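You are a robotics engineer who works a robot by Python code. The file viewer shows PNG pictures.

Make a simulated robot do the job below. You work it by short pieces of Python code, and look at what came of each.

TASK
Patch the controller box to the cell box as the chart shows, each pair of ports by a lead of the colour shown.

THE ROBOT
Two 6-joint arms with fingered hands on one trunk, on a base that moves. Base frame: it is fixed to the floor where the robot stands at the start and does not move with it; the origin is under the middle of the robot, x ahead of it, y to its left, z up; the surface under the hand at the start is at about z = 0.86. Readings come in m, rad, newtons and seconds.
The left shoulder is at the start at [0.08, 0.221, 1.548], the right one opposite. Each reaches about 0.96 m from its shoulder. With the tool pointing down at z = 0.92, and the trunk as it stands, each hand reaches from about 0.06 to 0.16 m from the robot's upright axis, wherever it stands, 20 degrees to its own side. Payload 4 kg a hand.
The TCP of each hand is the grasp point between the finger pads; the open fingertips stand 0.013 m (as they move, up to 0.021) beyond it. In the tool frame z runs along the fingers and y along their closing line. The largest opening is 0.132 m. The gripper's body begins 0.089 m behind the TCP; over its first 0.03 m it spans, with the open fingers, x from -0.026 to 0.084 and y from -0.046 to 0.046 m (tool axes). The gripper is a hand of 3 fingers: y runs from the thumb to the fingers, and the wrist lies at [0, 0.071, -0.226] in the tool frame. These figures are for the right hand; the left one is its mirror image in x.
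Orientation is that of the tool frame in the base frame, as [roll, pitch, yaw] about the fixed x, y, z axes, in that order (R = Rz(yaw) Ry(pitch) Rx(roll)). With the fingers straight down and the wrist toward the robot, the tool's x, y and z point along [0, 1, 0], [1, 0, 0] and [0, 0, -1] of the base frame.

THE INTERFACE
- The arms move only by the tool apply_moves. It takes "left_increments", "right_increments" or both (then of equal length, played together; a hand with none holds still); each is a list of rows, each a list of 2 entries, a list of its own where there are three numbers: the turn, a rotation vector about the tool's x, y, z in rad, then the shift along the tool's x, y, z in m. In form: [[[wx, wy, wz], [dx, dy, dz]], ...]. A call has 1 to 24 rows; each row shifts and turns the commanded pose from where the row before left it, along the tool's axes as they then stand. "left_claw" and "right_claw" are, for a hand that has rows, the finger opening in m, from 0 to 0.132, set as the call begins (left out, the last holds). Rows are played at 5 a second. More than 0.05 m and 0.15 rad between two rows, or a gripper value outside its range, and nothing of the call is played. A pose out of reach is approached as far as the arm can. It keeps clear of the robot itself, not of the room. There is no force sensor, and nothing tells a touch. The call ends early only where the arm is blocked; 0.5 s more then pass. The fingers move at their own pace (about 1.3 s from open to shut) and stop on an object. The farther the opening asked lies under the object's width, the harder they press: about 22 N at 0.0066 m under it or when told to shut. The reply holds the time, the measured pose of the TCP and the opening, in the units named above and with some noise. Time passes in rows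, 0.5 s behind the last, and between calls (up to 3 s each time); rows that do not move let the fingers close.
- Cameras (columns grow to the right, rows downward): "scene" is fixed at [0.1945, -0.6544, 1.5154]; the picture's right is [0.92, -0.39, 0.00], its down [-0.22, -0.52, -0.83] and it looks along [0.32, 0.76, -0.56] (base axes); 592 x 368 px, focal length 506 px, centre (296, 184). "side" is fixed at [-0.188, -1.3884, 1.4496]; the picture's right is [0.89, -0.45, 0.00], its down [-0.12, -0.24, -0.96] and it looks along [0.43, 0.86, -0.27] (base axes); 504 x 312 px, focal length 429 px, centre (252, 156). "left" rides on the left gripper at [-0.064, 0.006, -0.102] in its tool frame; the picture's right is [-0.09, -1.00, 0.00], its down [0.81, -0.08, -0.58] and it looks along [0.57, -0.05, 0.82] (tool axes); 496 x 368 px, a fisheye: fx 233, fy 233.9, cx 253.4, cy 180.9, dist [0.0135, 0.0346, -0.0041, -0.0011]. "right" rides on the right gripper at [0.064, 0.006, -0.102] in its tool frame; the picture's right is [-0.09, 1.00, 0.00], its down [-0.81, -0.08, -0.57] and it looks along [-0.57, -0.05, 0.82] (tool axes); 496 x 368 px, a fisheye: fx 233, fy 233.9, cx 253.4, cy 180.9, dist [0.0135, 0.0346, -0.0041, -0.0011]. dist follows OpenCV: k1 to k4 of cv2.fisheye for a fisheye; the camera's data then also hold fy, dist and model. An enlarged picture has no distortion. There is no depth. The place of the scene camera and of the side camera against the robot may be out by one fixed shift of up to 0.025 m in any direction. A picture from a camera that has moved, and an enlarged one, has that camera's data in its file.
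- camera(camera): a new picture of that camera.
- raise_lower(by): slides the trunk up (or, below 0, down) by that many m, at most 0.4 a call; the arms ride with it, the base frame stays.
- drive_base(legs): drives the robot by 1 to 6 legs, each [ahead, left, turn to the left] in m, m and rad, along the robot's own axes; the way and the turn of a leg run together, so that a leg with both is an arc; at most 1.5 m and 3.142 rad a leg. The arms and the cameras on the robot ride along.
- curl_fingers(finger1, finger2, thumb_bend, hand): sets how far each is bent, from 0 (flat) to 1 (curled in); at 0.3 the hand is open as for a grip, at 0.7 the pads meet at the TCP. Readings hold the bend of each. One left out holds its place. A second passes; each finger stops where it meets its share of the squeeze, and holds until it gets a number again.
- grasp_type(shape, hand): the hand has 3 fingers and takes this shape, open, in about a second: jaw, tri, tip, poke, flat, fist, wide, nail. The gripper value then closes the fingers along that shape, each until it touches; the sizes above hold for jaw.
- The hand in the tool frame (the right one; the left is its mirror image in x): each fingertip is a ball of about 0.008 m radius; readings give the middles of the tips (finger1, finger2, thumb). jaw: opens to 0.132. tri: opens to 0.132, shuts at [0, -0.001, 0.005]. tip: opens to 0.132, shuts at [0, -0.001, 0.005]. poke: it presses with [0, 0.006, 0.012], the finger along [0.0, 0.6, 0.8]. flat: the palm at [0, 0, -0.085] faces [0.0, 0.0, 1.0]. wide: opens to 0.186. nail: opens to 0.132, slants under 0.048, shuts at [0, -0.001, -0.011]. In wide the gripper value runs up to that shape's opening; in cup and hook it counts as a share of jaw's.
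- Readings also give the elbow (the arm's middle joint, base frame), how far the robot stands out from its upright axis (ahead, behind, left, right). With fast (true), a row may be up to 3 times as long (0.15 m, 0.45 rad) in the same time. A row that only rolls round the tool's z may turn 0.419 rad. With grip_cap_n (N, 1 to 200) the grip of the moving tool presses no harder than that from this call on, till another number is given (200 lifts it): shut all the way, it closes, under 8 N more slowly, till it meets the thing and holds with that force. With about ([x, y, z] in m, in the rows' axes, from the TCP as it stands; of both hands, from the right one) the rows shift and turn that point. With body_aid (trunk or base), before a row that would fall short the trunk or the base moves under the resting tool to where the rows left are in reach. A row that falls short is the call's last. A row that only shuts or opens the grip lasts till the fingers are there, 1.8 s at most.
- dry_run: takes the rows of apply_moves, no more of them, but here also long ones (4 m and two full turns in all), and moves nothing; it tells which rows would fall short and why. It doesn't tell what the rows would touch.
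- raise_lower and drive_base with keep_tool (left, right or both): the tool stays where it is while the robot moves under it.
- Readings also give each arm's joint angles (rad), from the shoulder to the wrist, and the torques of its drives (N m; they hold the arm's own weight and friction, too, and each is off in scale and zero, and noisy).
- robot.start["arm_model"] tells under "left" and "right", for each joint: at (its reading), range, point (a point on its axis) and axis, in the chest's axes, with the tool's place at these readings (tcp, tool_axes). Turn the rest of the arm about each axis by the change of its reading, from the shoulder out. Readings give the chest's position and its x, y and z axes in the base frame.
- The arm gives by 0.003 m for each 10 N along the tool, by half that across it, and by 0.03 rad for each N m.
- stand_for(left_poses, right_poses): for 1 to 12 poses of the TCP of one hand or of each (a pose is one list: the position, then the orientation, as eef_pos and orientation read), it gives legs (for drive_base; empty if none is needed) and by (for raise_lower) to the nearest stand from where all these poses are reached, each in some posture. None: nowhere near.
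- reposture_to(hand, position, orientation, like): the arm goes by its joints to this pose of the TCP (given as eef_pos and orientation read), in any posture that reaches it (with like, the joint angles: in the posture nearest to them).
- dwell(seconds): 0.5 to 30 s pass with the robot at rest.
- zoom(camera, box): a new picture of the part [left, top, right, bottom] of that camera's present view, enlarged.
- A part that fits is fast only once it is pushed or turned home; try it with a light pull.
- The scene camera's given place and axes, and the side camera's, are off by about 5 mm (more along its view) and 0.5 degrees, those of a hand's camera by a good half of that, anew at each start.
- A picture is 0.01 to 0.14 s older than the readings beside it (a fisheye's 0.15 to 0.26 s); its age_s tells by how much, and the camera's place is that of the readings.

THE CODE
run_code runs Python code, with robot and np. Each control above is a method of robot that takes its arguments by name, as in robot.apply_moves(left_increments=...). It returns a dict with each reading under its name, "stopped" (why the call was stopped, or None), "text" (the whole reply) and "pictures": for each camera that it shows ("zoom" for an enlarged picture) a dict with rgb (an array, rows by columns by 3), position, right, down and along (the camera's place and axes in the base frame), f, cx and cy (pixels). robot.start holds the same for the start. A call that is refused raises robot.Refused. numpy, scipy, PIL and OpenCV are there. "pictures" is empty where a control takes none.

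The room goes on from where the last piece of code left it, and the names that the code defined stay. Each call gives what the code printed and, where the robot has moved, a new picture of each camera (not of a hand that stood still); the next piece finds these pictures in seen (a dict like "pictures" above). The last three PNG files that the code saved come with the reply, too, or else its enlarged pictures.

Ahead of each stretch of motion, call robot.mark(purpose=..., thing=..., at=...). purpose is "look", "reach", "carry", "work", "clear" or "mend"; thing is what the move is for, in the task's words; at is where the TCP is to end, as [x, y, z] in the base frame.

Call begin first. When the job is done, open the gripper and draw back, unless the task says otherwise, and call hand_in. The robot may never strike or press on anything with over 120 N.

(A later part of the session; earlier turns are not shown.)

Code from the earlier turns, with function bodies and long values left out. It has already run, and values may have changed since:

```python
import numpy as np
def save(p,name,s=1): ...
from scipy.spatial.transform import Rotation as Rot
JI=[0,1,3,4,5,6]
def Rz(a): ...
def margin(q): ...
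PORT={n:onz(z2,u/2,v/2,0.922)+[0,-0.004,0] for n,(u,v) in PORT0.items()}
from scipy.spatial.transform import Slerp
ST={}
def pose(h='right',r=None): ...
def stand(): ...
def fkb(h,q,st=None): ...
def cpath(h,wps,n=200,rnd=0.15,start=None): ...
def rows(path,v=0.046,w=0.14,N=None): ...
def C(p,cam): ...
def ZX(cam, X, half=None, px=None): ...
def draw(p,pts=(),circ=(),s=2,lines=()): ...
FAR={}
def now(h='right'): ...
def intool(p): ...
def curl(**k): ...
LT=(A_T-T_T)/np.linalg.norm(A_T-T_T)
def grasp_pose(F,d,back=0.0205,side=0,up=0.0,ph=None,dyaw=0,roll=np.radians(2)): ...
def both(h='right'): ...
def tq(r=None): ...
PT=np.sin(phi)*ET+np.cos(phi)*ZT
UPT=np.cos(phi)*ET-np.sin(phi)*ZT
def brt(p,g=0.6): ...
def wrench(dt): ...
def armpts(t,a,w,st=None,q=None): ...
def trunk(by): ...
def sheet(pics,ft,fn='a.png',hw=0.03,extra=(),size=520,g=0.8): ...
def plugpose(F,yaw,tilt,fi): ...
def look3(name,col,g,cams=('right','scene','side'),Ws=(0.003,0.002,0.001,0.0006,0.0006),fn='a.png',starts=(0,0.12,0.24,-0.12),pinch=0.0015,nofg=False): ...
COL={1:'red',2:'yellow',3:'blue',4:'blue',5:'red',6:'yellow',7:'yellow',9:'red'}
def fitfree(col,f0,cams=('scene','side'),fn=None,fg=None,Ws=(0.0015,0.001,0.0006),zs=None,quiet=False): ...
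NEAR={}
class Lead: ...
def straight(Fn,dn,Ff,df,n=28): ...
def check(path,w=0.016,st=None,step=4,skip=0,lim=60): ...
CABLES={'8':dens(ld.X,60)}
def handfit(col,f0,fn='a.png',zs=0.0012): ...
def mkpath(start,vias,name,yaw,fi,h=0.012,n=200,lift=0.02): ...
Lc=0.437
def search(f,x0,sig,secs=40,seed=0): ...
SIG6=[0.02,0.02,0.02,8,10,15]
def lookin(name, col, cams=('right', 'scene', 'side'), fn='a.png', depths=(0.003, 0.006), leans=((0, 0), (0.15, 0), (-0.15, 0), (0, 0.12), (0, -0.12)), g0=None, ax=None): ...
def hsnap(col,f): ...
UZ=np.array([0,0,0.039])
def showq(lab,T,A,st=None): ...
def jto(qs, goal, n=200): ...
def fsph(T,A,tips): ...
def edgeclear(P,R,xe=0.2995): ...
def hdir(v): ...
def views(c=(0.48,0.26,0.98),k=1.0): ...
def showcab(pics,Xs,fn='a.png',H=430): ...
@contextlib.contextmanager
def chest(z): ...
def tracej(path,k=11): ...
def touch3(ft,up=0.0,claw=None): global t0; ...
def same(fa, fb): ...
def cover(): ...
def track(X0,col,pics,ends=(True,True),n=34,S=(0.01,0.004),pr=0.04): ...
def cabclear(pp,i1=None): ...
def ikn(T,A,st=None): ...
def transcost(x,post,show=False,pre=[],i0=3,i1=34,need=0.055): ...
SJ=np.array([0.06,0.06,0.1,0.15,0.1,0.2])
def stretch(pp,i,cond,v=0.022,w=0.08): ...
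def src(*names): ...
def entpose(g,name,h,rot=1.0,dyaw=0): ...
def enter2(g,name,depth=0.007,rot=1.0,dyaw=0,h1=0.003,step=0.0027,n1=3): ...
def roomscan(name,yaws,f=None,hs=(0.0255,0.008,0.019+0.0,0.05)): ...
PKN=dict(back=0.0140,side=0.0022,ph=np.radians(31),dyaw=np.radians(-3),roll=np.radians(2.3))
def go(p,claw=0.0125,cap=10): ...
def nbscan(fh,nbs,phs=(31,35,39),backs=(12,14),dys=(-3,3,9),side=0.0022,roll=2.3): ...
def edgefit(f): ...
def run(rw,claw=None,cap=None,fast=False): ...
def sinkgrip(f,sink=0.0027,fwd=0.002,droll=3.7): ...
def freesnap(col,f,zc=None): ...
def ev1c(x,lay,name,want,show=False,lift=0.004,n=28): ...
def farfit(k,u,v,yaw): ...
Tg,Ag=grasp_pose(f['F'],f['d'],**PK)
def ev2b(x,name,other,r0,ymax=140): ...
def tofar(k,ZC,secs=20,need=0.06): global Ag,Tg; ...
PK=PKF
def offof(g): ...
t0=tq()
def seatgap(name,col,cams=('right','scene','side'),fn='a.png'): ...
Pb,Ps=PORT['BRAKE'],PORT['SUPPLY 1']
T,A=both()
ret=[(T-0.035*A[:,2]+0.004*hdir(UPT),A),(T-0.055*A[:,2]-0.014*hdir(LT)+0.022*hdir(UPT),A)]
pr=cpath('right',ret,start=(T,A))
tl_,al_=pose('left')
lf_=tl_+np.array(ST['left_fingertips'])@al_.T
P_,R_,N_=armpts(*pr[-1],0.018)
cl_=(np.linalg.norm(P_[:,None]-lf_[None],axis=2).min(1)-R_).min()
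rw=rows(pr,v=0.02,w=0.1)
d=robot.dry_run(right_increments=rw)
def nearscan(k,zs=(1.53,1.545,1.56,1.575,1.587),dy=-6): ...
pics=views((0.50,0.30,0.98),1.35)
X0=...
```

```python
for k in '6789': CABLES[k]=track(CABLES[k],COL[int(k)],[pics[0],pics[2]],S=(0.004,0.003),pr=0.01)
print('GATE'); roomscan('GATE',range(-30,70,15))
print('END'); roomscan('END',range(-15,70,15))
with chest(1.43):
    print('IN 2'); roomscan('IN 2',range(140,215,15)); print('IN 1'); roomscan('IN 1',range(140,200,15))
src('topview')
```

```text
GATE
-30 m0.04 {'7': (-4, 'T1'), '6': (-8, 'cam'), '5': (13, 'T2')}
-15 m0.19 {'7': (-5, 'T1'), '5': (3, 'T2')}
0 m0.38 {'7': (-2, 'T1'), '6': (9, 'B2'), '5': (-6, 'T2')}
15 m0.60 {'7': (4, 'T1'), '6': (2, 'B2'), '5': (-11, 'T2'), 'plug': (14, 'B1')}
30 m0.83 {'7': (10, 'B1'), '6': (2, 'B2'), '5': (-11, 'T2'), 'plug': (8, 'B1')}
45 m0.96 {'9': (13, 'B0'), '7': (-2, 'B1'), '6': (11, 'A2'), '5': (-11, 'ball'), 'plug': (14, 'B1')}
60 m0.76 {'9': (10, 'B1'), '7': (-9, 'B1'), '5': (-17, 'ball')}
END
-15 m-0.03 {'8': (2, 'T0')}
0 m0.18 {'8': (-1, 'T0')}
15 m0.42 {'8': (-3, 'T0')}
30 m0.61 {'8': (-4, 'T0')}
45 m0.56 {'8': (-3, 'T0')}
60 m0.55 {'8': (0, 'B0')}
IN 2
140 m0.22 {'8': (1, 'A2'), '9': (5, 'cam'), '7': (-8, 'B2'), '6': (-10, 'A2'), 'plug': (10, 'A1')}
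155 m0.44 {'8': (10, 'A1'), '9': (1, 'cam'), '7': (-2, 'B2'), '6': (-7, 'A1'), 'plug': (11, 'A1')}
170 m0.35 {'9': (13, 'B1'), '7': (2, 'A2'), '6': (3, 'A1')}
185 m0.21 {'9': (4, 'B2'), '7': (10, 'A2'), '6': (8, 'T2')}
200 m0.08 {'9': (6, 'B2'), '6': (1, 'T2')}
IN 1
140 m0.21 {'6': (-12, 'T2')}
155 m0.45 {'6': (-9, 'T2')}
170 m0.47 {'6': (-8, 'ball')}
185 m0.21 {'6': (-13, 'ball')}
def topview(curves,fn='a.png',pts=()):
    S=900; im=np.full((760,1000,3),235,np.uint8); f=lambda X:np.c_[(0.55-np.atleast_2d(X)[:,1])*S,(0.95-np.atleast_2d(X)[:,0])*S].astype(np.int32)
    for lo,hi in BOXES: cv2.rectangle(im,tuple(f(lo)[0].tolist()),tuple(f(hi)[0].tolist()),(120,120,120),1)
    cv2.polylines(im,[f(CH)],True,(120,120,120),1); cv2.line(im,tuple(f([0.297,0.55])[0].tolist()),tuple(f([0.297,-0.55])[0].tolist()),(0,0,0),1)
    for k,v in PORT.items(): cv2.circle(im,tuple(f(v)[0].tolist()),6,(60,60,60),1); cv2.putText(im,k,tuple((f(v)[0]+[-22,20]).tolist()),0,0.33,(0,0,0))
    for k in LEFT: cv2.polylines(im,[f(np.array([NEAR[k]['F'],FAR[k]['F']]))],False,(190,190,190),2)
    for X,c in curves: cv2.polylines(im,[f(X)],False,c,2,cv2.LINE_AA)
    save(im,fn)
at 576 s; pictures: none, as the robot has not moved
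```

```python
for k in (4,3): NEAR[k]=fitfree(COL[k],NEAR[k],fn='a.png' if k==4 else None); FAR[k]=fitfree(COL[k],FAR[k])
def tonear(k,secs=25,need=0.07,dy=-6):
    global Tg,Ag,PK
    PK=dict(PKN,dyaw=np.radians(dy),side=0.0025); Tg,Ag=grasp_pose(NEAR[k]['F'],NEAR[k]['d'],**PK); H=(Tg+[0,0,0.018],Ag); qh=ikn(*H); qa=np.array(ST['right_joint angles'])
    qp=qh+np.array([0.0,-0.05,0,0.24,0,-0.03,0]); print(qh[JI].round(2),fkb('right',qp)[0],H[0])
    x0=np.r_[(0.67*qa+0.33*qh)[JI],(0.33*qa+0.67*qh)[JI]]; x0[[2,8]]+=0.3
    xt=search(lambda x:transcost(x,[qp,qh],need=need,i0=2,i1=33),x0,np.tile(SJ,2),secs=secs); qs=transcost(xt,[qp,qh],show=True,i1=33); p=jto(qs,H); tracej(p,9); print(check(p)); return p
p=tonear(4)
```

```text
('scene', 'side') F [ 0.3493 -0.0202  0.8664] yaw 176.3 dz -0.009 [(37, 60), (35, 53)]
('scene', 'side') F [ 0.8585 -0.0213  0.8662] yaw 0.0 dz -0.009 [(55, 60), (55, 57)]
('scene', 'side') F [0.3449 0.0075 0.867 ] yaw 179.9 dz -0.003 [(39, 59), (23, 44)]
('scene', 'side') F [0.8551 0.0081 0.8664] yaw 0.7 dz -0.010 [(56, 60), (48, 52)]
[-0.12  0.41  0.7  -0.44 -1.91 -1.98] [ 0.4017 -0.0196  0.9142] [ 0.3637 -0.0257  0.8938]
evals 1725 cost 47.1
len 0.65 rot 4.73 clear 0.070
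0 [0.587 0.428 1.15 ] z [-0.31  0.28 -0.91] W [0.63 0.3  1.35]
24 [0.591 0.381 1.128] z [-0.    0.15 -0.99] W [0.6  0.28 1.34]
49 [0.608 0.352 1.124] z [ 0.34  0.22 -0.92] W [0.58 0.25 1.33]
74 [0.614 0.344 1.121] z [ 0.48  0.44 -0.76] W [0.57 0.22 1.32]
99 [0.628 0.292 1.108] z [ 0.42  0.63 -0.65] W [0.58 0.16 1.3 ]
124 [0.615 0.194 1.075] z [ 0.18  0.66 -0.73] W [0.6  0.09 1.29]
149 [0.551 0.088 1.004] z [-0.2   0.47 -0.86] W [0.6  0.04 1.23]
174 [ 0.424 -0.013  0.925] z [-0.69  0.2  -0.7 ] W [0.57 0.01 1.11]
199 [ 0.364 -0.026  0.894] z [-0.84  0.17 -0.52] W [0.55 0.   1.04]
margin (0.07, 184, 5) body 0.27 dq 0.13 rows 36 qend [-0.12  0.41  0.7  -0.44 -1.91 -1.98] {'cell': (48, 'A0', 160), 'table': (17, 'T0', 199), 'left': (48, 'T2', 0), 'leftarm': (13, 'wrist', 0), 'cab9': (44, 'A0', 152), 'cab5': (44, 'T1', 108)}
at 576 s; pictures: a.png
```

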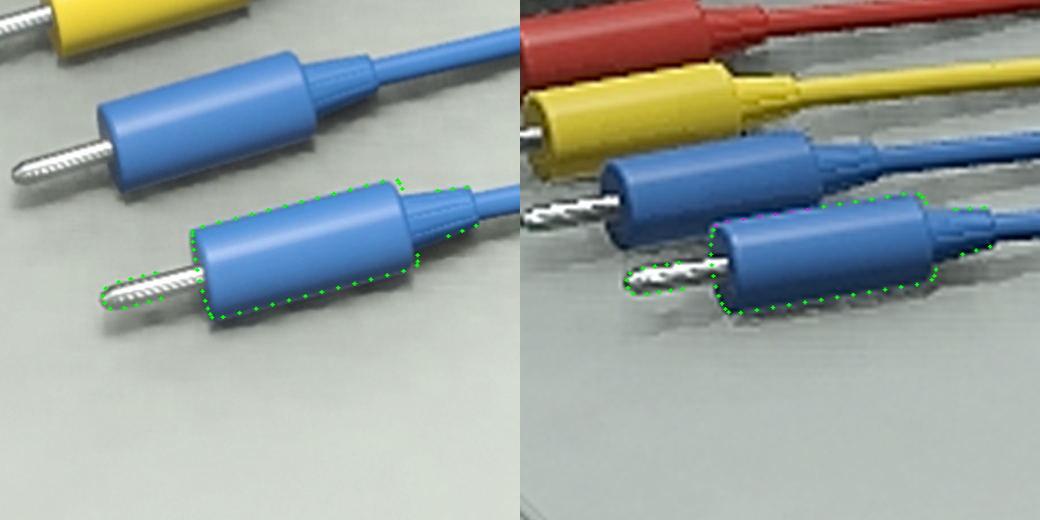

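```python
robot.mark(purpose='reach',thing='blue lead: near plug',at=Tg.tolist())
go(p); fh=handfit(COL[4],NEAR[4])
nb=dict(F=NEAR[3]['F']+(fh['F']-NEAR[4]['F']),d=NEAR[3]['d']); nbscan(fh,[nb],phs=(31,),backs=(14,),dys=(-15,-9,-6,-3),side=0.0025)
```

```text
24 rows fast True [0.3623, -0.0256, 0.8932] [ 0.3637 -0.0257  0.8938] (0.0055, 0.1646, 0.002, 1.5477)
plug [ 0.3515 -0.0188  0.8641] yaw 177.0 [(45, 58)] rel [ 13.64   2.8  -19.76]
31 14 dy -15 nb 1.4 (A3) own -0.3 | dy -9 nb 0.5 (A4) own 0.0 | dy -6 nb 0.2 (A5) own 0.1 | dy -3 nb -0.1 (A5) own 0.1
at 582 s; pictures: scene, right, side, a.png
```

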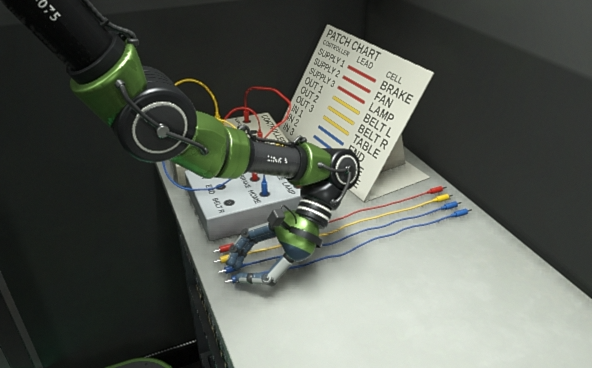

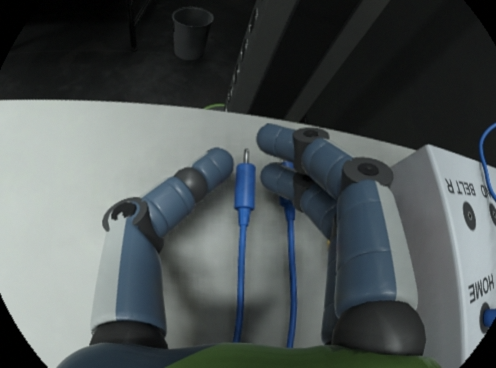

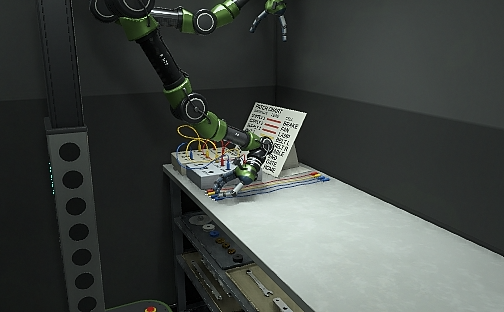

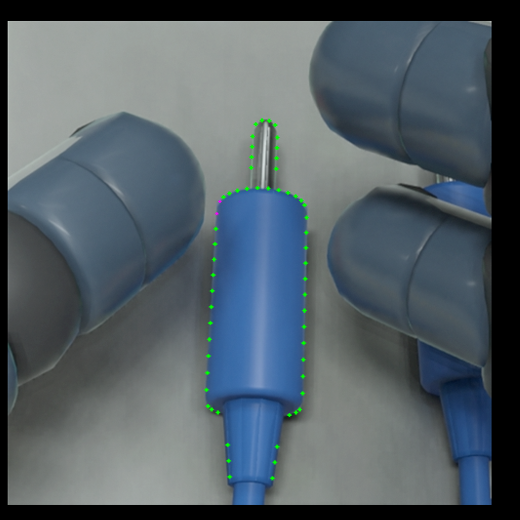

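```python
def upfor(fh,z): return z-grasp_pose(fh['F'],fh['d'],up=fh['F'][2]-0.8662,**PK)[0][2]
touch3(fh,up=upfor(fh,0.8757)); fh2=handfit(COL[4],fh)
```

```text
force [-0.8  0.1  2.5] z 0.8775 cmd 0.8757 tips [[0.1, 15.8, 1.1], [-0.5, -15.8, -0.0]]
plug [ 0.3512 -0.02    0.8642] yaw 176.2 [(44, 52)] rel [15.37  0.58 -2.98]
at 583 s; pictures: scene, right, side, a.png
```

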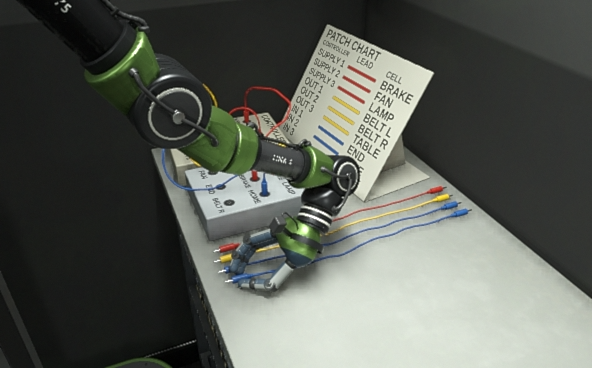

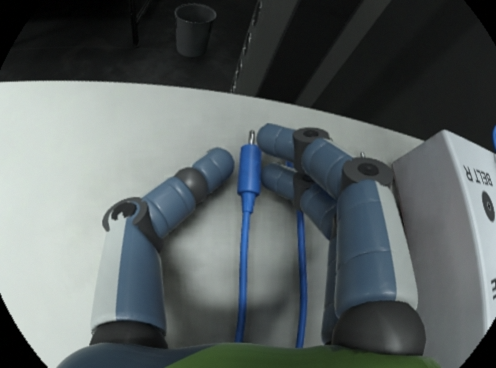

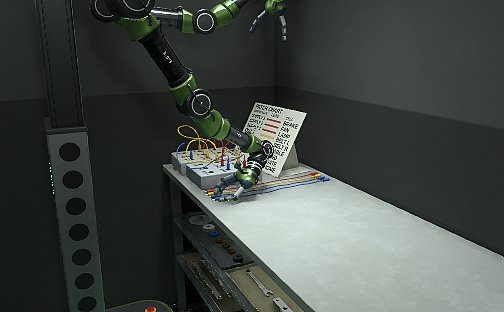

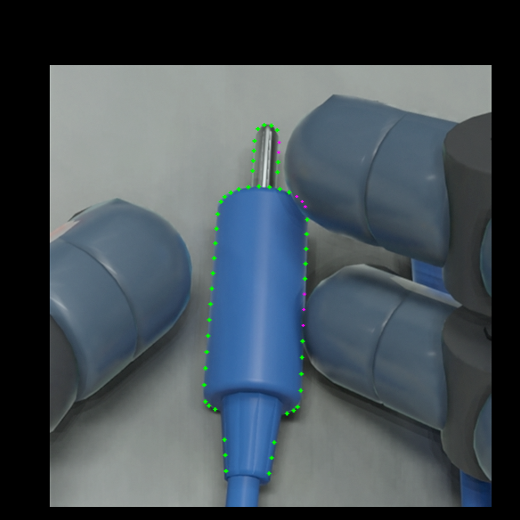

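```python
curl(finger2=0.705,thumb_bend=0.695)
tn,an=now(); f_=dict(F=an.T@(fh2['F']-tn),d=an.T@fh2['d']); f1=hsnap(COL[4],f_); print(wrench(tq()-t0).round(1))
sheet([intool(f1['pics'][0])],f1,'a.png')
```

```text
bend [0.66, 0.68, 0.67] tips rel [[9.8, 5.33, 20.13], [0.38, 12.19, -1.29], [-0.17, -12.77, 0.27]] w 0.0133
t 584.6 F [16.1 -1.8 -2.9] lat/up [-4.5  5.1] off [0.3 3.8] [(34, 43)] [0.66, 0.68, 0.67] [[0.4, 12.2, -1.3], [-0.2, -12.8, 0.3]]
[0.2 1.3 3.4]
at 585 s; pictures: scene, side, a.png
```

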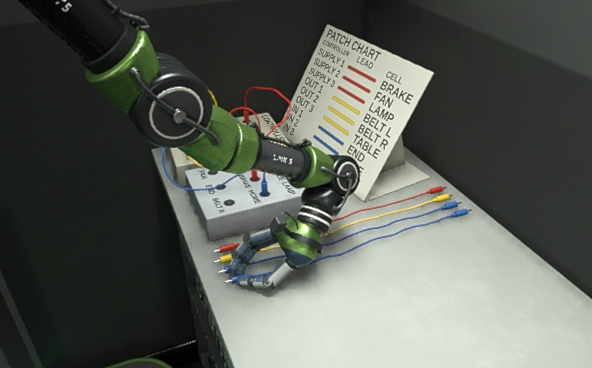

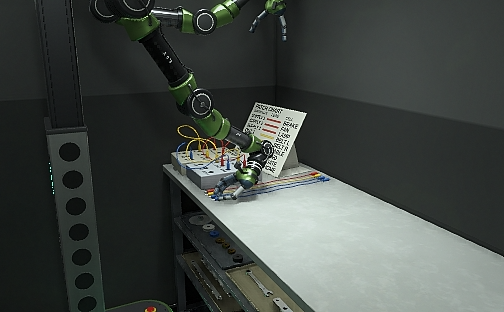

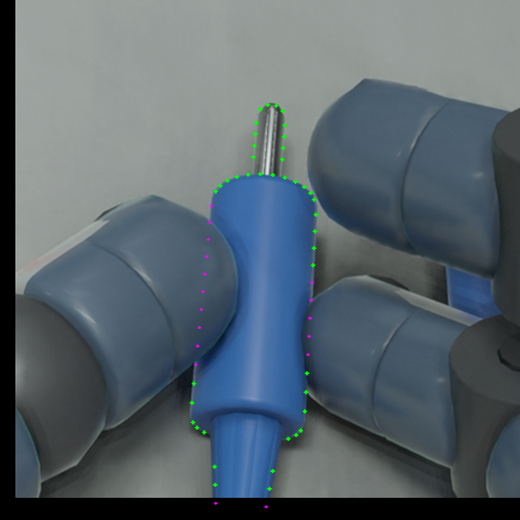

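```python
def dragedge(k,fh2,name,dy=-0.012,dyaw=7,lift=0.0017,xf=0.2795):
    robot.mark(purpose='carry',thing='%s lead: near plug to %s'%(COL[k],name),at=plugpose(PORT[name]+[0,0,0.0255],10,0,f1)[0].tolist())
    T,A=both(); Fw=fh2['F']; R_=Rz(np.radians(dyaw)); F2=np.array([xf,Fw[1]+dy,Fw[2]+lift]); T2=F2+R_@(T-Fw); A2=R_@A; showq('end',T2,A2)
    p=cpath('right',[(T+[-0.003,-0.001,lift],A),(T+(T2-T)*[0.3,0.5,1],Slerp([0,1],Rot.from_matrix([A,A2]))(0.3).as_matrix()),(T2,A2)],start=(T,A)); rw=rows(p,v=0.012,w=0.05); print(len(rw))
    assert 'every row is in reach' in robot.dry_run(right_increments=rw)['text']; run(rw)
    f2=hsnap(COL[k],f1); same(f1,f2); print(wrench(tq()-t0).round(1),ST['right_eef_pos'])
    p_,Fw,E=edgefit(f2); print(Fw); save(draw(brt(p_,0.8),lines=[np.array([[0.303,y,0.86] for y in Fw[1]+np.array([-0.1,0.1])])])[200:800,200:800],'a.png'); return f2
f2=dragedge(4,fh2,'GATE')
```

```text
end                    F [-0.18  0.17  1.01  2.64  1.94  1.06] m0.06 b0.20  N [-0.18  0.17  1.01 -0.5  -1.94 -2.08] m0.06 b0.20
8
t 587.0 F [15.1 -1.2 -2.4] lat/up [-2.6  3.2] off [1.1 3.4] [(33, 41)] [0.66, 0.68, 0.69] [[0.4, 12.2, -1.3], [0.4, -10.9, 1.7]]
moved in view: face [0.6 0.6] tail [-0.   0.3]
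[3.8 1.  1.7] [0.295, -0.0356, 0.8789]
[311.4 309.6 307.6 305.8 303.8 302.  301.8 311.  309.8 306.  304.8 306.4 303.6 303.2 302.8 302.8 306.8 306.  302.8 303. ] [24. 23. 23. 23. 22. 22. 23.  3.  3.  3.  3.  6.  3.  6.  8.  6.  4.  4.  5.  7.]
[ 0.2786 -0.0328  0.8668]
at 587 s; pictures: scene, right, side, a.png
```

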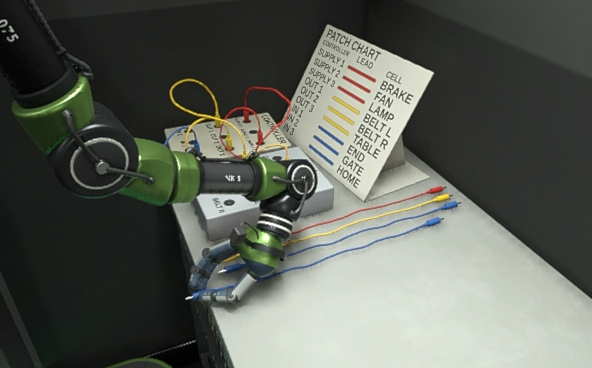

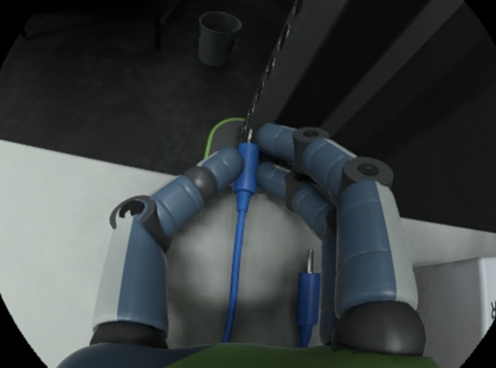

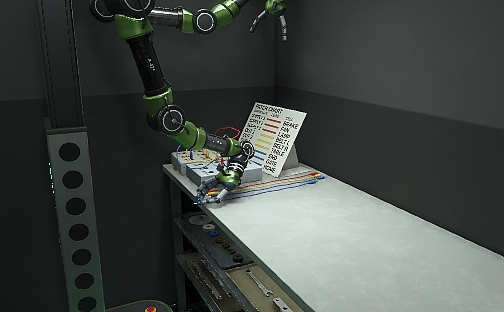

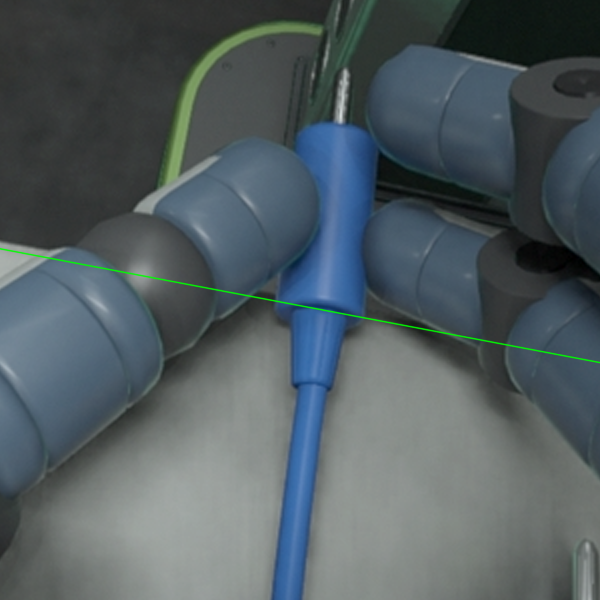

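```python
t0=tq(); rw=sinkgrip(f2,sink=0.0058,fwd=0.002,droll=5.7); run([[[0,0,0],[0,0,0]]]+rw,claw=0.0125,cap=10); print(wrench(tq()-t0).round(1),ST['right_eef_pos'])
f3=freesnap(COL[4],dict(F=f2['F']+0.002*UPT-0.002*PT,d=f2['d']-0.1*UPT),zc=0.8650)
```

```text
sunk                   F [-0.22  0.2   0.93  2.6   1.96  1.16] m0.05 b0.21  N [-0.22  0.2   0.93 -0.54 -1.96 -1.98] m0.05 b0.21
lat -0.5
[-0.8  1.   0.5] [0.2919, -0.0358, 0.873]
F [ 0.2767 -0.0336  0.8622] dz -0.161 [(43, 51)] back 14.2 off [1.  2.7] [[1.0, 15.9, 0.6], [0.6, -13.7, 0.6]]
at 588 s; pictures: scene, right, side, a.png
```

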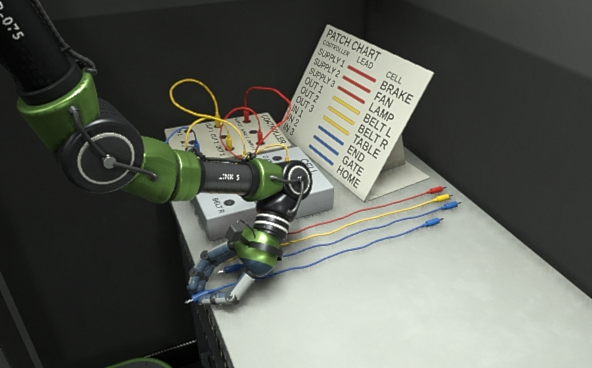

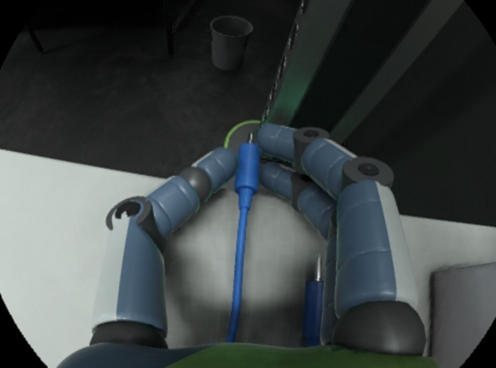

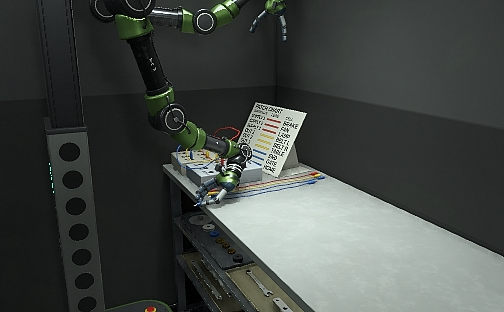

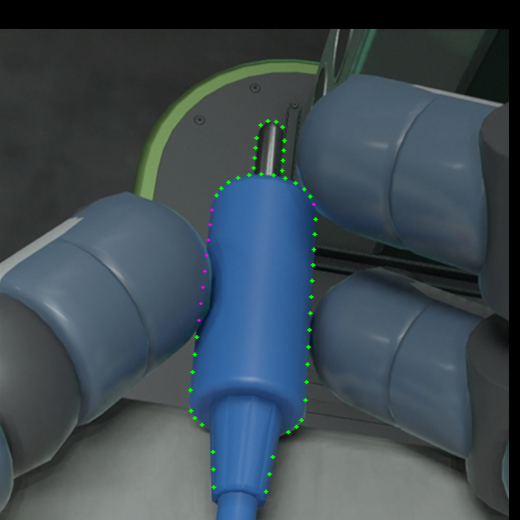

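```python
tn,an=now(); c=edgeclear(*fsph(tn-[0.0006,0,0.0015],an,np.array(ST['right_fingertips'])*1e3),0.3025); print([(c[i*42:i*42+42].min()*1e3).round(1) for i in range(3)])
run(sinkgrip(f3,sink=0.0016,fwd=0.0007,droll=1.5)); print(wrench(tq()-t0).round(1),ST['right_eef_pos'])
curl(finger2=0.705,thumb_bend=0.695); print(wrench(tq()-t0).round(1)); f4=freesnap(COL[4],f3,zc=0.8650)
```

```text
[np.float64(25.1), np.float64(3.4), np.float64(2.0)]
sunk                   F [-0.23  0.21  0.91  2.59  1.96  1.17] m0.05 b0.21  N [-0.23  0.21  0.91 -0.56 -1.96 -1.97] m0.05 b0.21
lat 0.1
[-0.9  0.9  0.3] [0.2919, -0.0358, 0.8712]
bend [0.66, 0.67, 0.69] tips rel [[9.8, 5.33, 20.13], [1.33, 12.5, -1.84], [0.05, -11.4, 1.35]] w 0.0123
[-0.4  0.7  0.2]
F [ 0.2767 -0.0324  0.8606] dz -0.174 [(33, 39)] back 13.4 off [-0.2 -1.5] [[1.3, 12.5, -1.8], [0.0, -11.4, 1.4]]
at 591 s; pictures: scene, right, side, a.png
```

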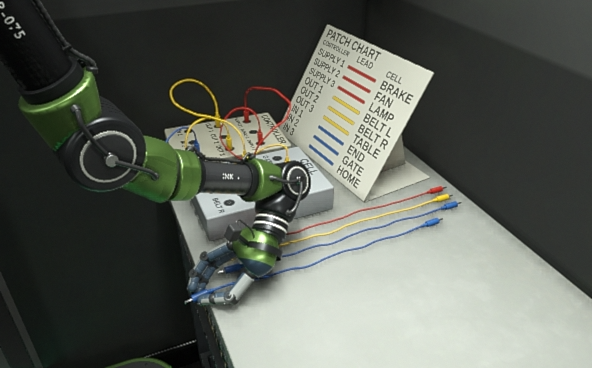

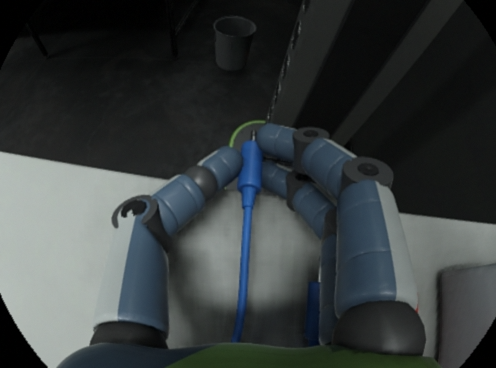

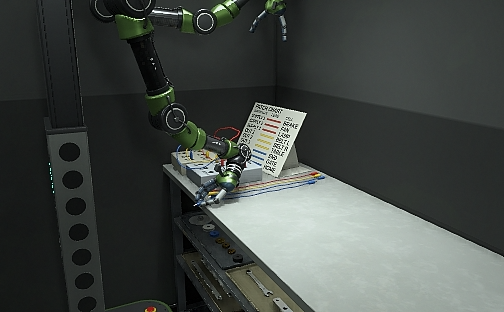

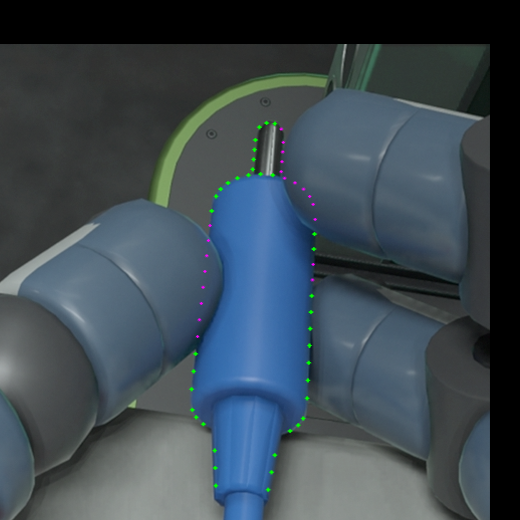

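```python
f4=hsnap(COL[4],f4)
farfit(4,438,221,0)
start=both(); fi=dict(F=f4['F'],d=f4['d']); Fn=start[0]+start[1]@fi['F']+[0,0,0.003]; dn=start[1]@fi['d']
lay=Lead(straight(Fn,dn,FAR[4]['F'],FAR[4]['d']),Lg=0.11,wp=0.3,mu=0.5,L=Lc)
def mkwant2(ymax,xmax=0.78): return lambda F,yw:400*max(0,F[1]-ymax)+300*max(0,F[0]-xmax)+0.3*max(0,yw+40)+0.2*max(0,-75-yw)
want=mkwant2(-0.06)
x0=np.r_[0.255,-0.28,0.89,0,80,3, 0.34,-0.12,0.895,-1,56,-39, 0.47,0.03,1.04,8,48,-27, 0.515,0.20,1.10,20,65,-42, 0.525,0.28,1.06,20,50,-50, 5]
sig=np.r_[np.tile(SIG6,5),3]
Xs=ev1c(x0,lay,'GATE',want,show=True)
x4=search(lambda x:ev1c(x,lay,'GATE',want),x0,sig,secs=100)
Xs=ev1c(x4,lay,'GATE',want,show=True)
```

```text
t 590.7 F [14.1  0.4  0.5] lat/up [-1.4 -4. ] off [-0.1 -1.6] [(33, 39)] [0.66, 0.67, 0.69] [[1.3, 12.5, -1.8], [0.0, -11.4, 1.4]]
('scene', 'side') F [ 0.7844 -0.0233  0.8663] yaw 3.4 dz -0.009 [(55, 60), (57, 60)]
cost 46.0 pen 12.1 land 0.4 rows 30 far [ 0.717 -0.063  0.866] yaw -39
 Mp [  8  14  15  16  17  19  15  12  10   7   5   2   1   2   4   6   5   2   1   2   7  10  10  10   9   6   0  -7 -10] 
 My [  1   8  10  12  14  15  -1  -9 -14 -16 -18 -20 -21 -24 -26 -29 -30 -32 -33 -33 -32 -33 -32 -30 -28 -28 -29 -28 -26] 
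 ax [  43  -15  -14  -13  -12   -7   31   38   39   39   38   37   36   35   37   38   38   35   34   36   40   45   50   54   56   57   58   58 -111]
[[  0.255  -0.28    0.89    0.     80.      3.   ]
 [  0.34   -0.12    0.895  -1.     56.    -39.   ]
 [  0.47    0.03    1.04    8.     48.    -27.   ]
 [  0.515   0.2     1.1    20.     65.    -42.   ]
 [  0.525   0.28    1.06   20.     50.    -50.   ]] 5.0
evals 313 cost 32.3
cost 32.3 pen 0.2 land 0.0 rows 28 far [ 0.697 -0.07   0.866] yaw -41
 Mp [  8  13  13  12  12  12  15  13  10   6   2   0  -2  -4  -6  -8  -8  -7  -4  -1   3  10  12  12  11   8  -2  -9 -12] 
 My [  1   7   9  11  12  14  15  -7 -16 -20 -21 -21 -22 -23 -25 -26 -27 -28 -30 -31 -30 -28 -31 -31 -29 -27 -28 -27 -25] 
 ax [  43  -17  -17  -18  -19  -19  -15   38   42   41   38   35   32   31   31   32   30   29   31   36   42   47   52   55   57   57   58   58 -111]
[[  0.24   -0.316   0.897   0.496  88.453   9.568]
 [  0.345  -0.131   0.928  -1.866  57.596 -11.749]
 [  0.523   0.041   1.026  28.071  55.507 -26.717]
 [  0.505   0.171   1.077  21.151  67.388 -34.75 ]
 [  0.495   0.265   1.031  17.728  32.457 -46.952]] 6.0
at 591 s; pictures: a.png
```

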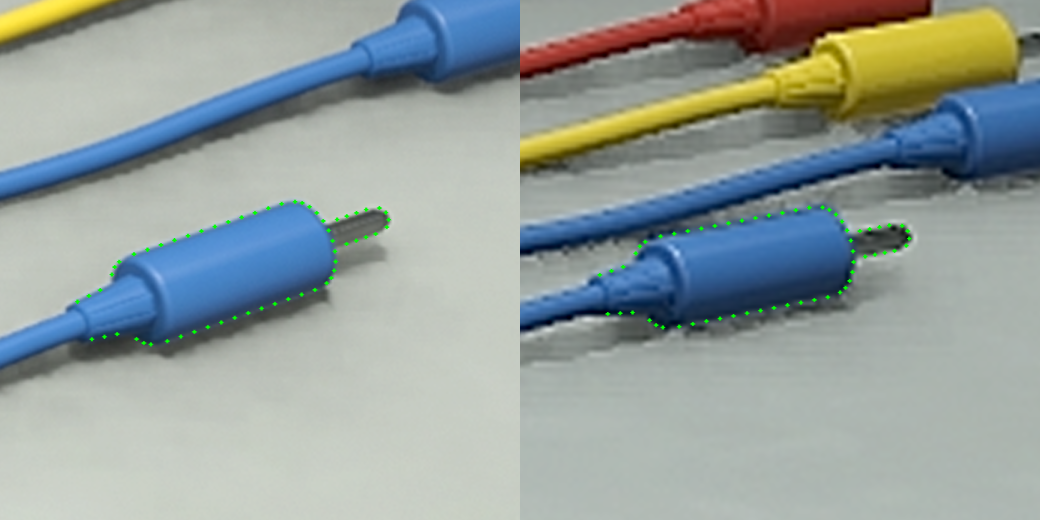

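```python
x4=np.r_[0.25,-0.31,0.893,0,86,6, 0.345,-0.13,0.915,-2,57,-22, 0.50,0.04,1.03,20,53,-27, 0.508,0.175,1.085,21,66,-37, 0.505,0.27,1.04,17,36,-47, 6]
Xs=ev1c(x4,lay,'GATE',want,show=True)
pp=mkpath(start,x4[:-1].reshape(-1,6),'GATE',x4[-1],fi,lift=0.004); print(check(pp,w=0.012)); print(cabclear(pp)[::6].round(0))
print([round(float(margin(ikn(*pp[i]))),3) for i in range(0,30,2)]); ec=[(edgeclear(*fsph(*pp[i],np.array(ST['right_fingertips'])*1e3),0.3025).min()*1e3).round(1) for i in range(0,100,4)]; print(np.array(ec))
assert min(ec[1:])>3
i_=stretch(pp,0,lambda T:(T[:,1]>-0.14)&(np.arange(len(T))>45),v=0.027)
f5_=hsnap(COL[4],f4); same(f4,f5_); sheet([intool(f5_['pics'][0])],f5_,'a.png')
```

```text
cost 37.0 pen 0.4 land 3.0 rows 28 far [ 0.678 -0.083  0.866] yaw -90
 Mp [ 8 13 13 13 13 14 16 13 10  7  3  0 -2 -2 -3 -4 -4 -4 -3  0  5 16 15 14 14 14 16 23 24] 
 My [  1   7  10  12  13  15  16  -6 -14 -18 -20 -21 -21 -23 -25 -27 -29 -29 -31 -32 -31 -29 -32 -33 -30 -27 -23 -17 -14] 
 ax [  43  -17  -16  -17  -17  -16  -11   36   40   40   39   37   34   33   33   34   34   32   32   36   42   47   52   56   58   59   58   58 -111]
[[  0.25   -0.31    0.893   0.     86.      6.   ]
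 [  0.345  -0.13    0.915  -2.     57.    -22.   ]
 [  0.5     0.04    1.03   20.     53.    -27.   ]
 [  0.508   0.175   1.085  21.     66.    -37.   ]
 [  0.505   0.27    1.04   17.     36.    -47.   ]] 6.0
margin (0.05, 0, 5) body 0.15 dq 0.09 rows 31 qend [-0.78  0.29  1.29 -0.86 -1.5  -1.16] {'cell': (22, 'B0', 199), 'ctrl': (37, 'A0', 199), 'table': (-3, 'A0', 0), 'cab8': (46, 'wrist', 0), 'cab9': (32, 'B0', 199), 'cab7': (10, 'T1', 199), 'cab6': (17, 'B2', 199), 'cab5': (-8, 'T2', 192)}
[ 46.  81. 119. 157. 195. 234. 273. 306. 301. 298. 296. 294. 276. 250. 222. 193. 166. 142. 123. 105.  87.  75.  52.  40.  25.  17.  15.  17.  12.   6.   2.  -2.  -8.  -0.]
[0.054, 0.046, 0.056, 0.068, 0.081, 0.096, 0.112, 0.129, 0.148, 0.167, 0.187, 0.208, 0.23, 0.252, 0.275]
[ -0.2   5.8   9.4  11.8  14.3  17.   19.8  22.6  25.3  28.   30.6  32.1  33.1  32.4  34.2  37.9  40.9  43.5  46.2  48.9  57.3  69.2  81.2  93.2 105.2]
at 78 [0.355, -0.1354, 0.9295] 22 rows
t 596.3 F [14.  -0.2  0.4] lat/up [-3.1 -1.2] off [ 0.  -0.9] [(35, 40)] [0.66, 0.67, 0.68] [[1.3, 12.5, -1.8], [0.0, -11.4, 1.4]]
moved in view: face [-0.5 -0. ] tail [-0.2  0.9]
at 596 s; pictures: scene, right, side, a.png
```

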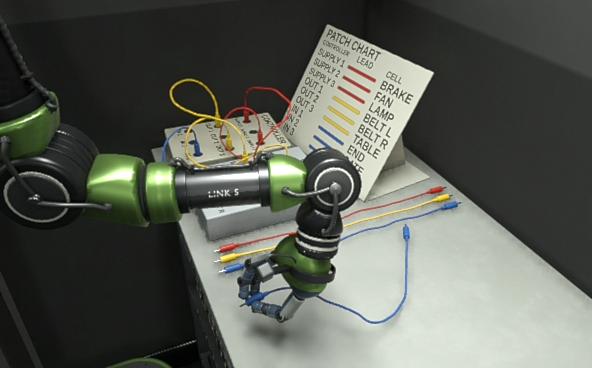

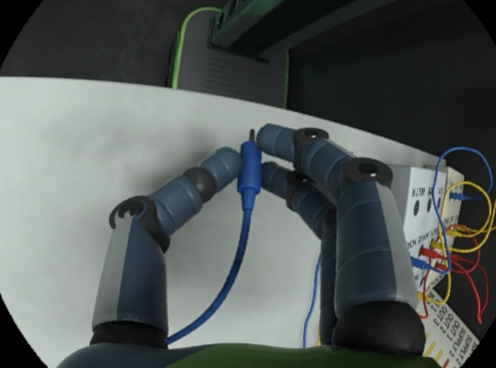

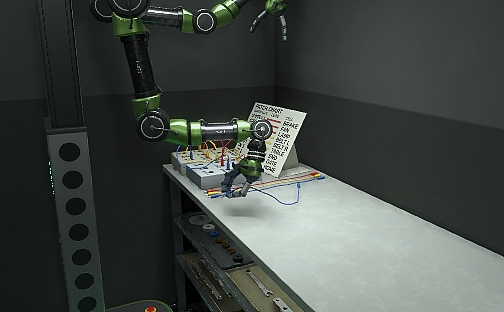

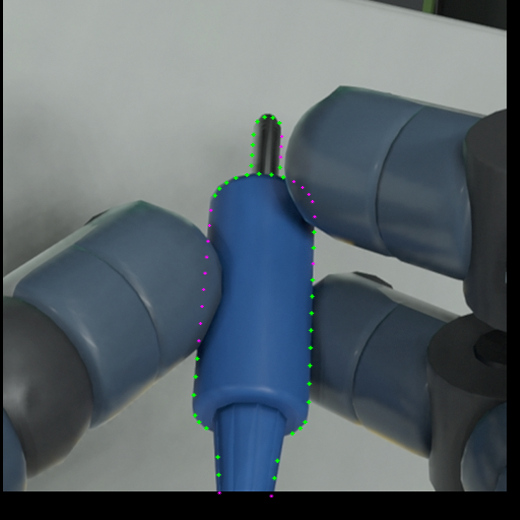

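```python
jmax=int(np.argmax([t[1] for t,a in pp])); print(jmax,pp[jmax][0])
i_=stretch(pp,i_,lambda T:np.arange(len(T))>=jmax-1,v=0.026)
f6_=hsnap(COL[4],f5_); same(f5_,f6_); sheet([intool(f6_['pics'][0])],f6_,'a.png')
pics=views((0.56,0.18,0.98),1.3); showcab(pics,[],'b.png')
```

```text
163 [0.508  0.2582 1.0513]
at 162 [0.5075, 0.258, 1.0547] 23 rows
t 601.9 F [14.  -0.1  0.3] lat/up [-2.4 -0.3] off [ 0.1 -0.6] [(30, 36)] [0.66, 0.67, 0.68] [[1.3, 12.5, -1.8], [0.0, -11.4, 1.4]]
moved in view: face [0.1 0.1] tail [-0.4  0.2]
at 602 s; pictures: scene, right, side, a.png, b.png
```

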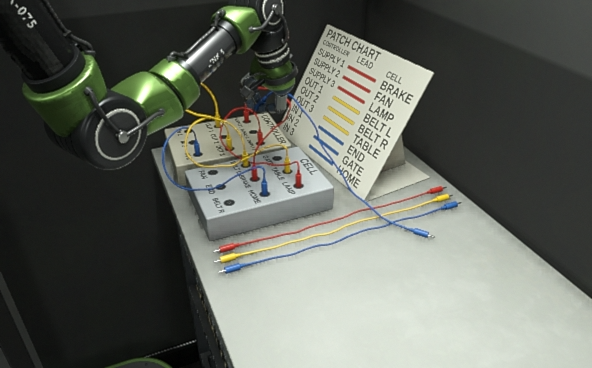

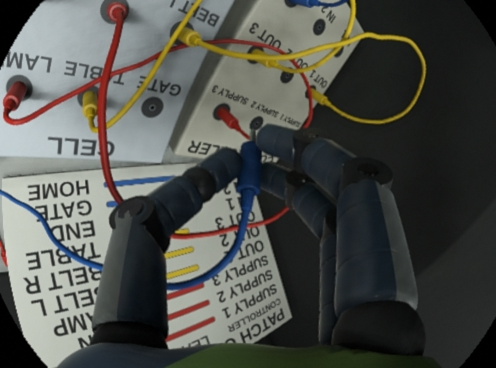

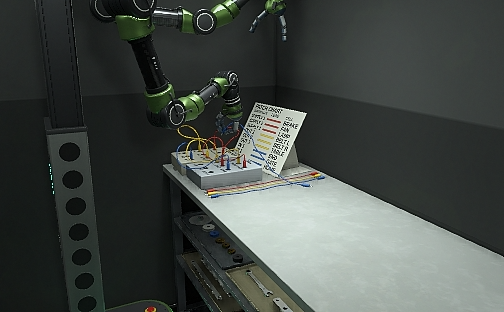

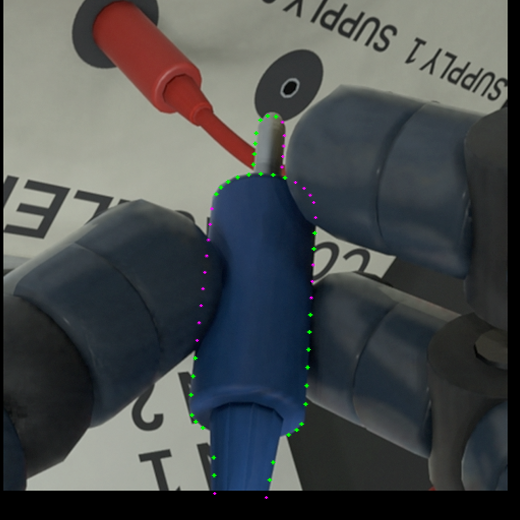

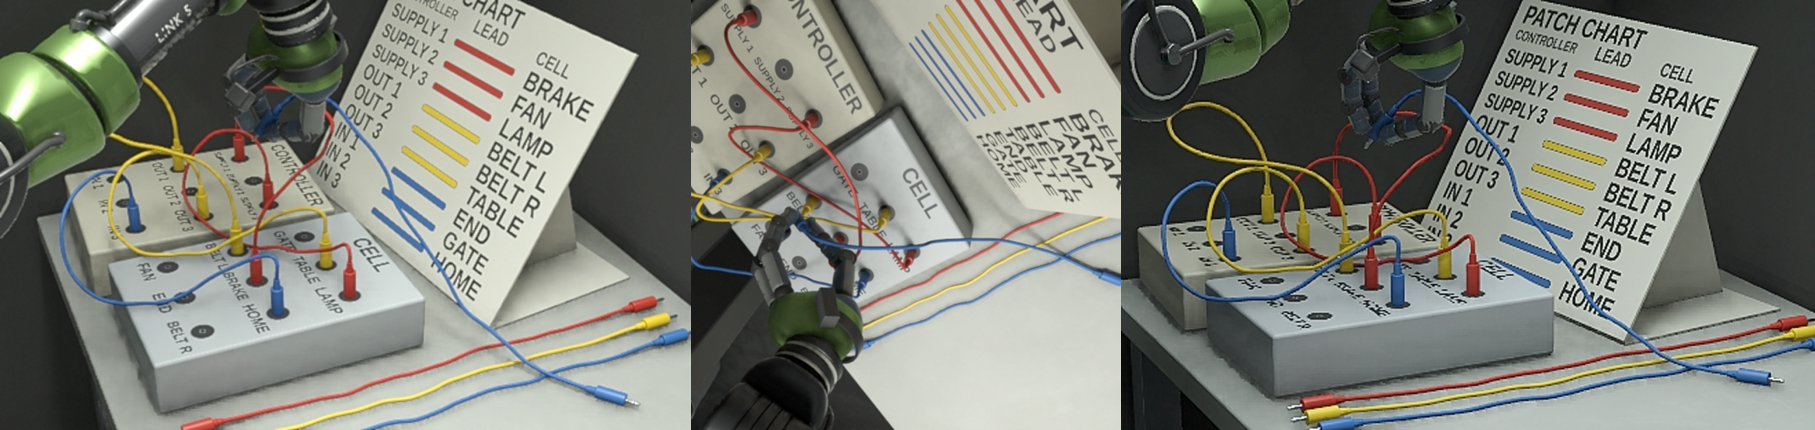

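```python
i_=stretch(pp,i_,lambda T:T[:,1]>9,v=0.02,w=0.08)
g=look3('GATE',COL[4],dict(F=f6_['F'],d=f6_['d']))
```

```text
at 199 [0.5377, 0.2484, 0.9633] 12 rows
right 8 discs [ 0.7 -0.1 -0.   0.9 -1.4 -1.1] rms 0.68
scores [np.float32(74.0), np.float32(74.0), np.float32(74.0), np.float32(74.0)]
GATE tip-port [-1.86 -1.47 12.32] lean deg [-3.7 -1.8] [(21, 30), (24, 38), (41, 44)] sd [0.04 0.04 0.04] | in hand [14.19 -0.21  0.53] [-2.8 -0.3] pinch over face 13.5 off [ 0.1 -0.8] hand-read [-0.7 -0.1 -0.6]
at 605 s; pictures: scene, right, side, a.png
```

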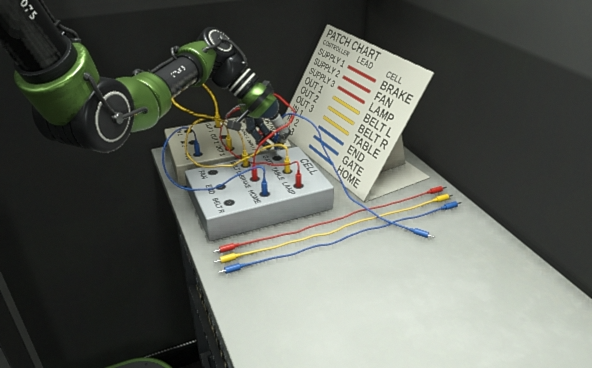

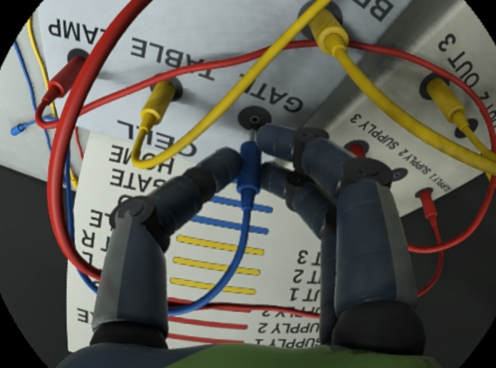

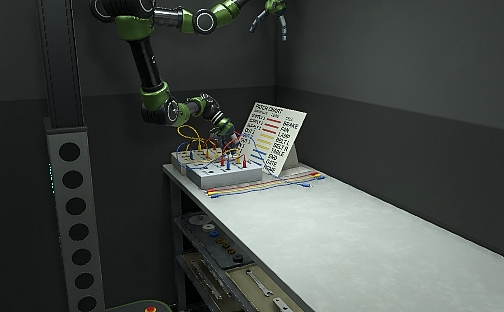

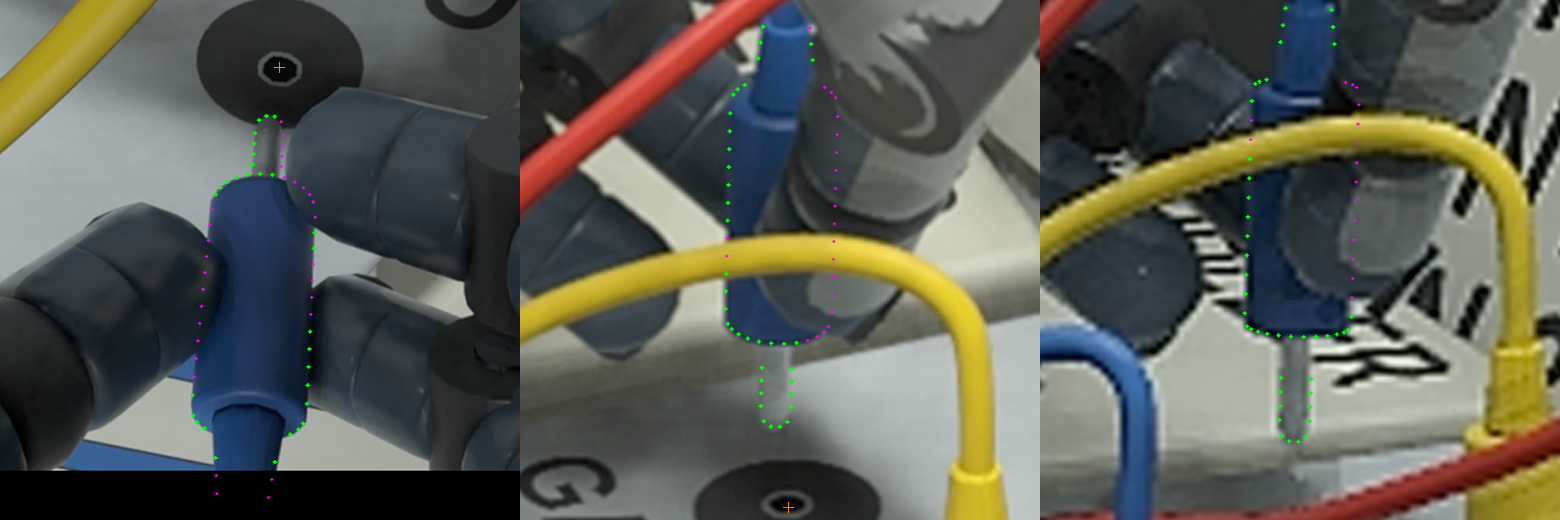

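```python
robot.mark(purpose='work',thing='blue lead: plug into GATE',at=entpose(g,'GATE',-0.009)[0].tolist())
t0=tq(); enter2(g,'GATE',0.009); w=wrench(tq()-t0); print(w.round(1))
g1=lookin('GATE',COL[4])
```

```text
[-0.4 -0.   4.3]
right 5 discs [-0.5 -1.2 -0.4 -0.7  1.6  0.9] rms 0.16
GATE gap 7.2 lean [-0.9 -1.4] [(12, 32), (17, 24), (17, 31)] score 74 pinch over face 13.3 off [ 0.3 -0.9] tips [[1.3, 12.5, -1.8], [0.0, -11.4, 1.4]] [0.66, 0.68, 0.68]
at 607 s; pictures: scene, right, side, a.png
```

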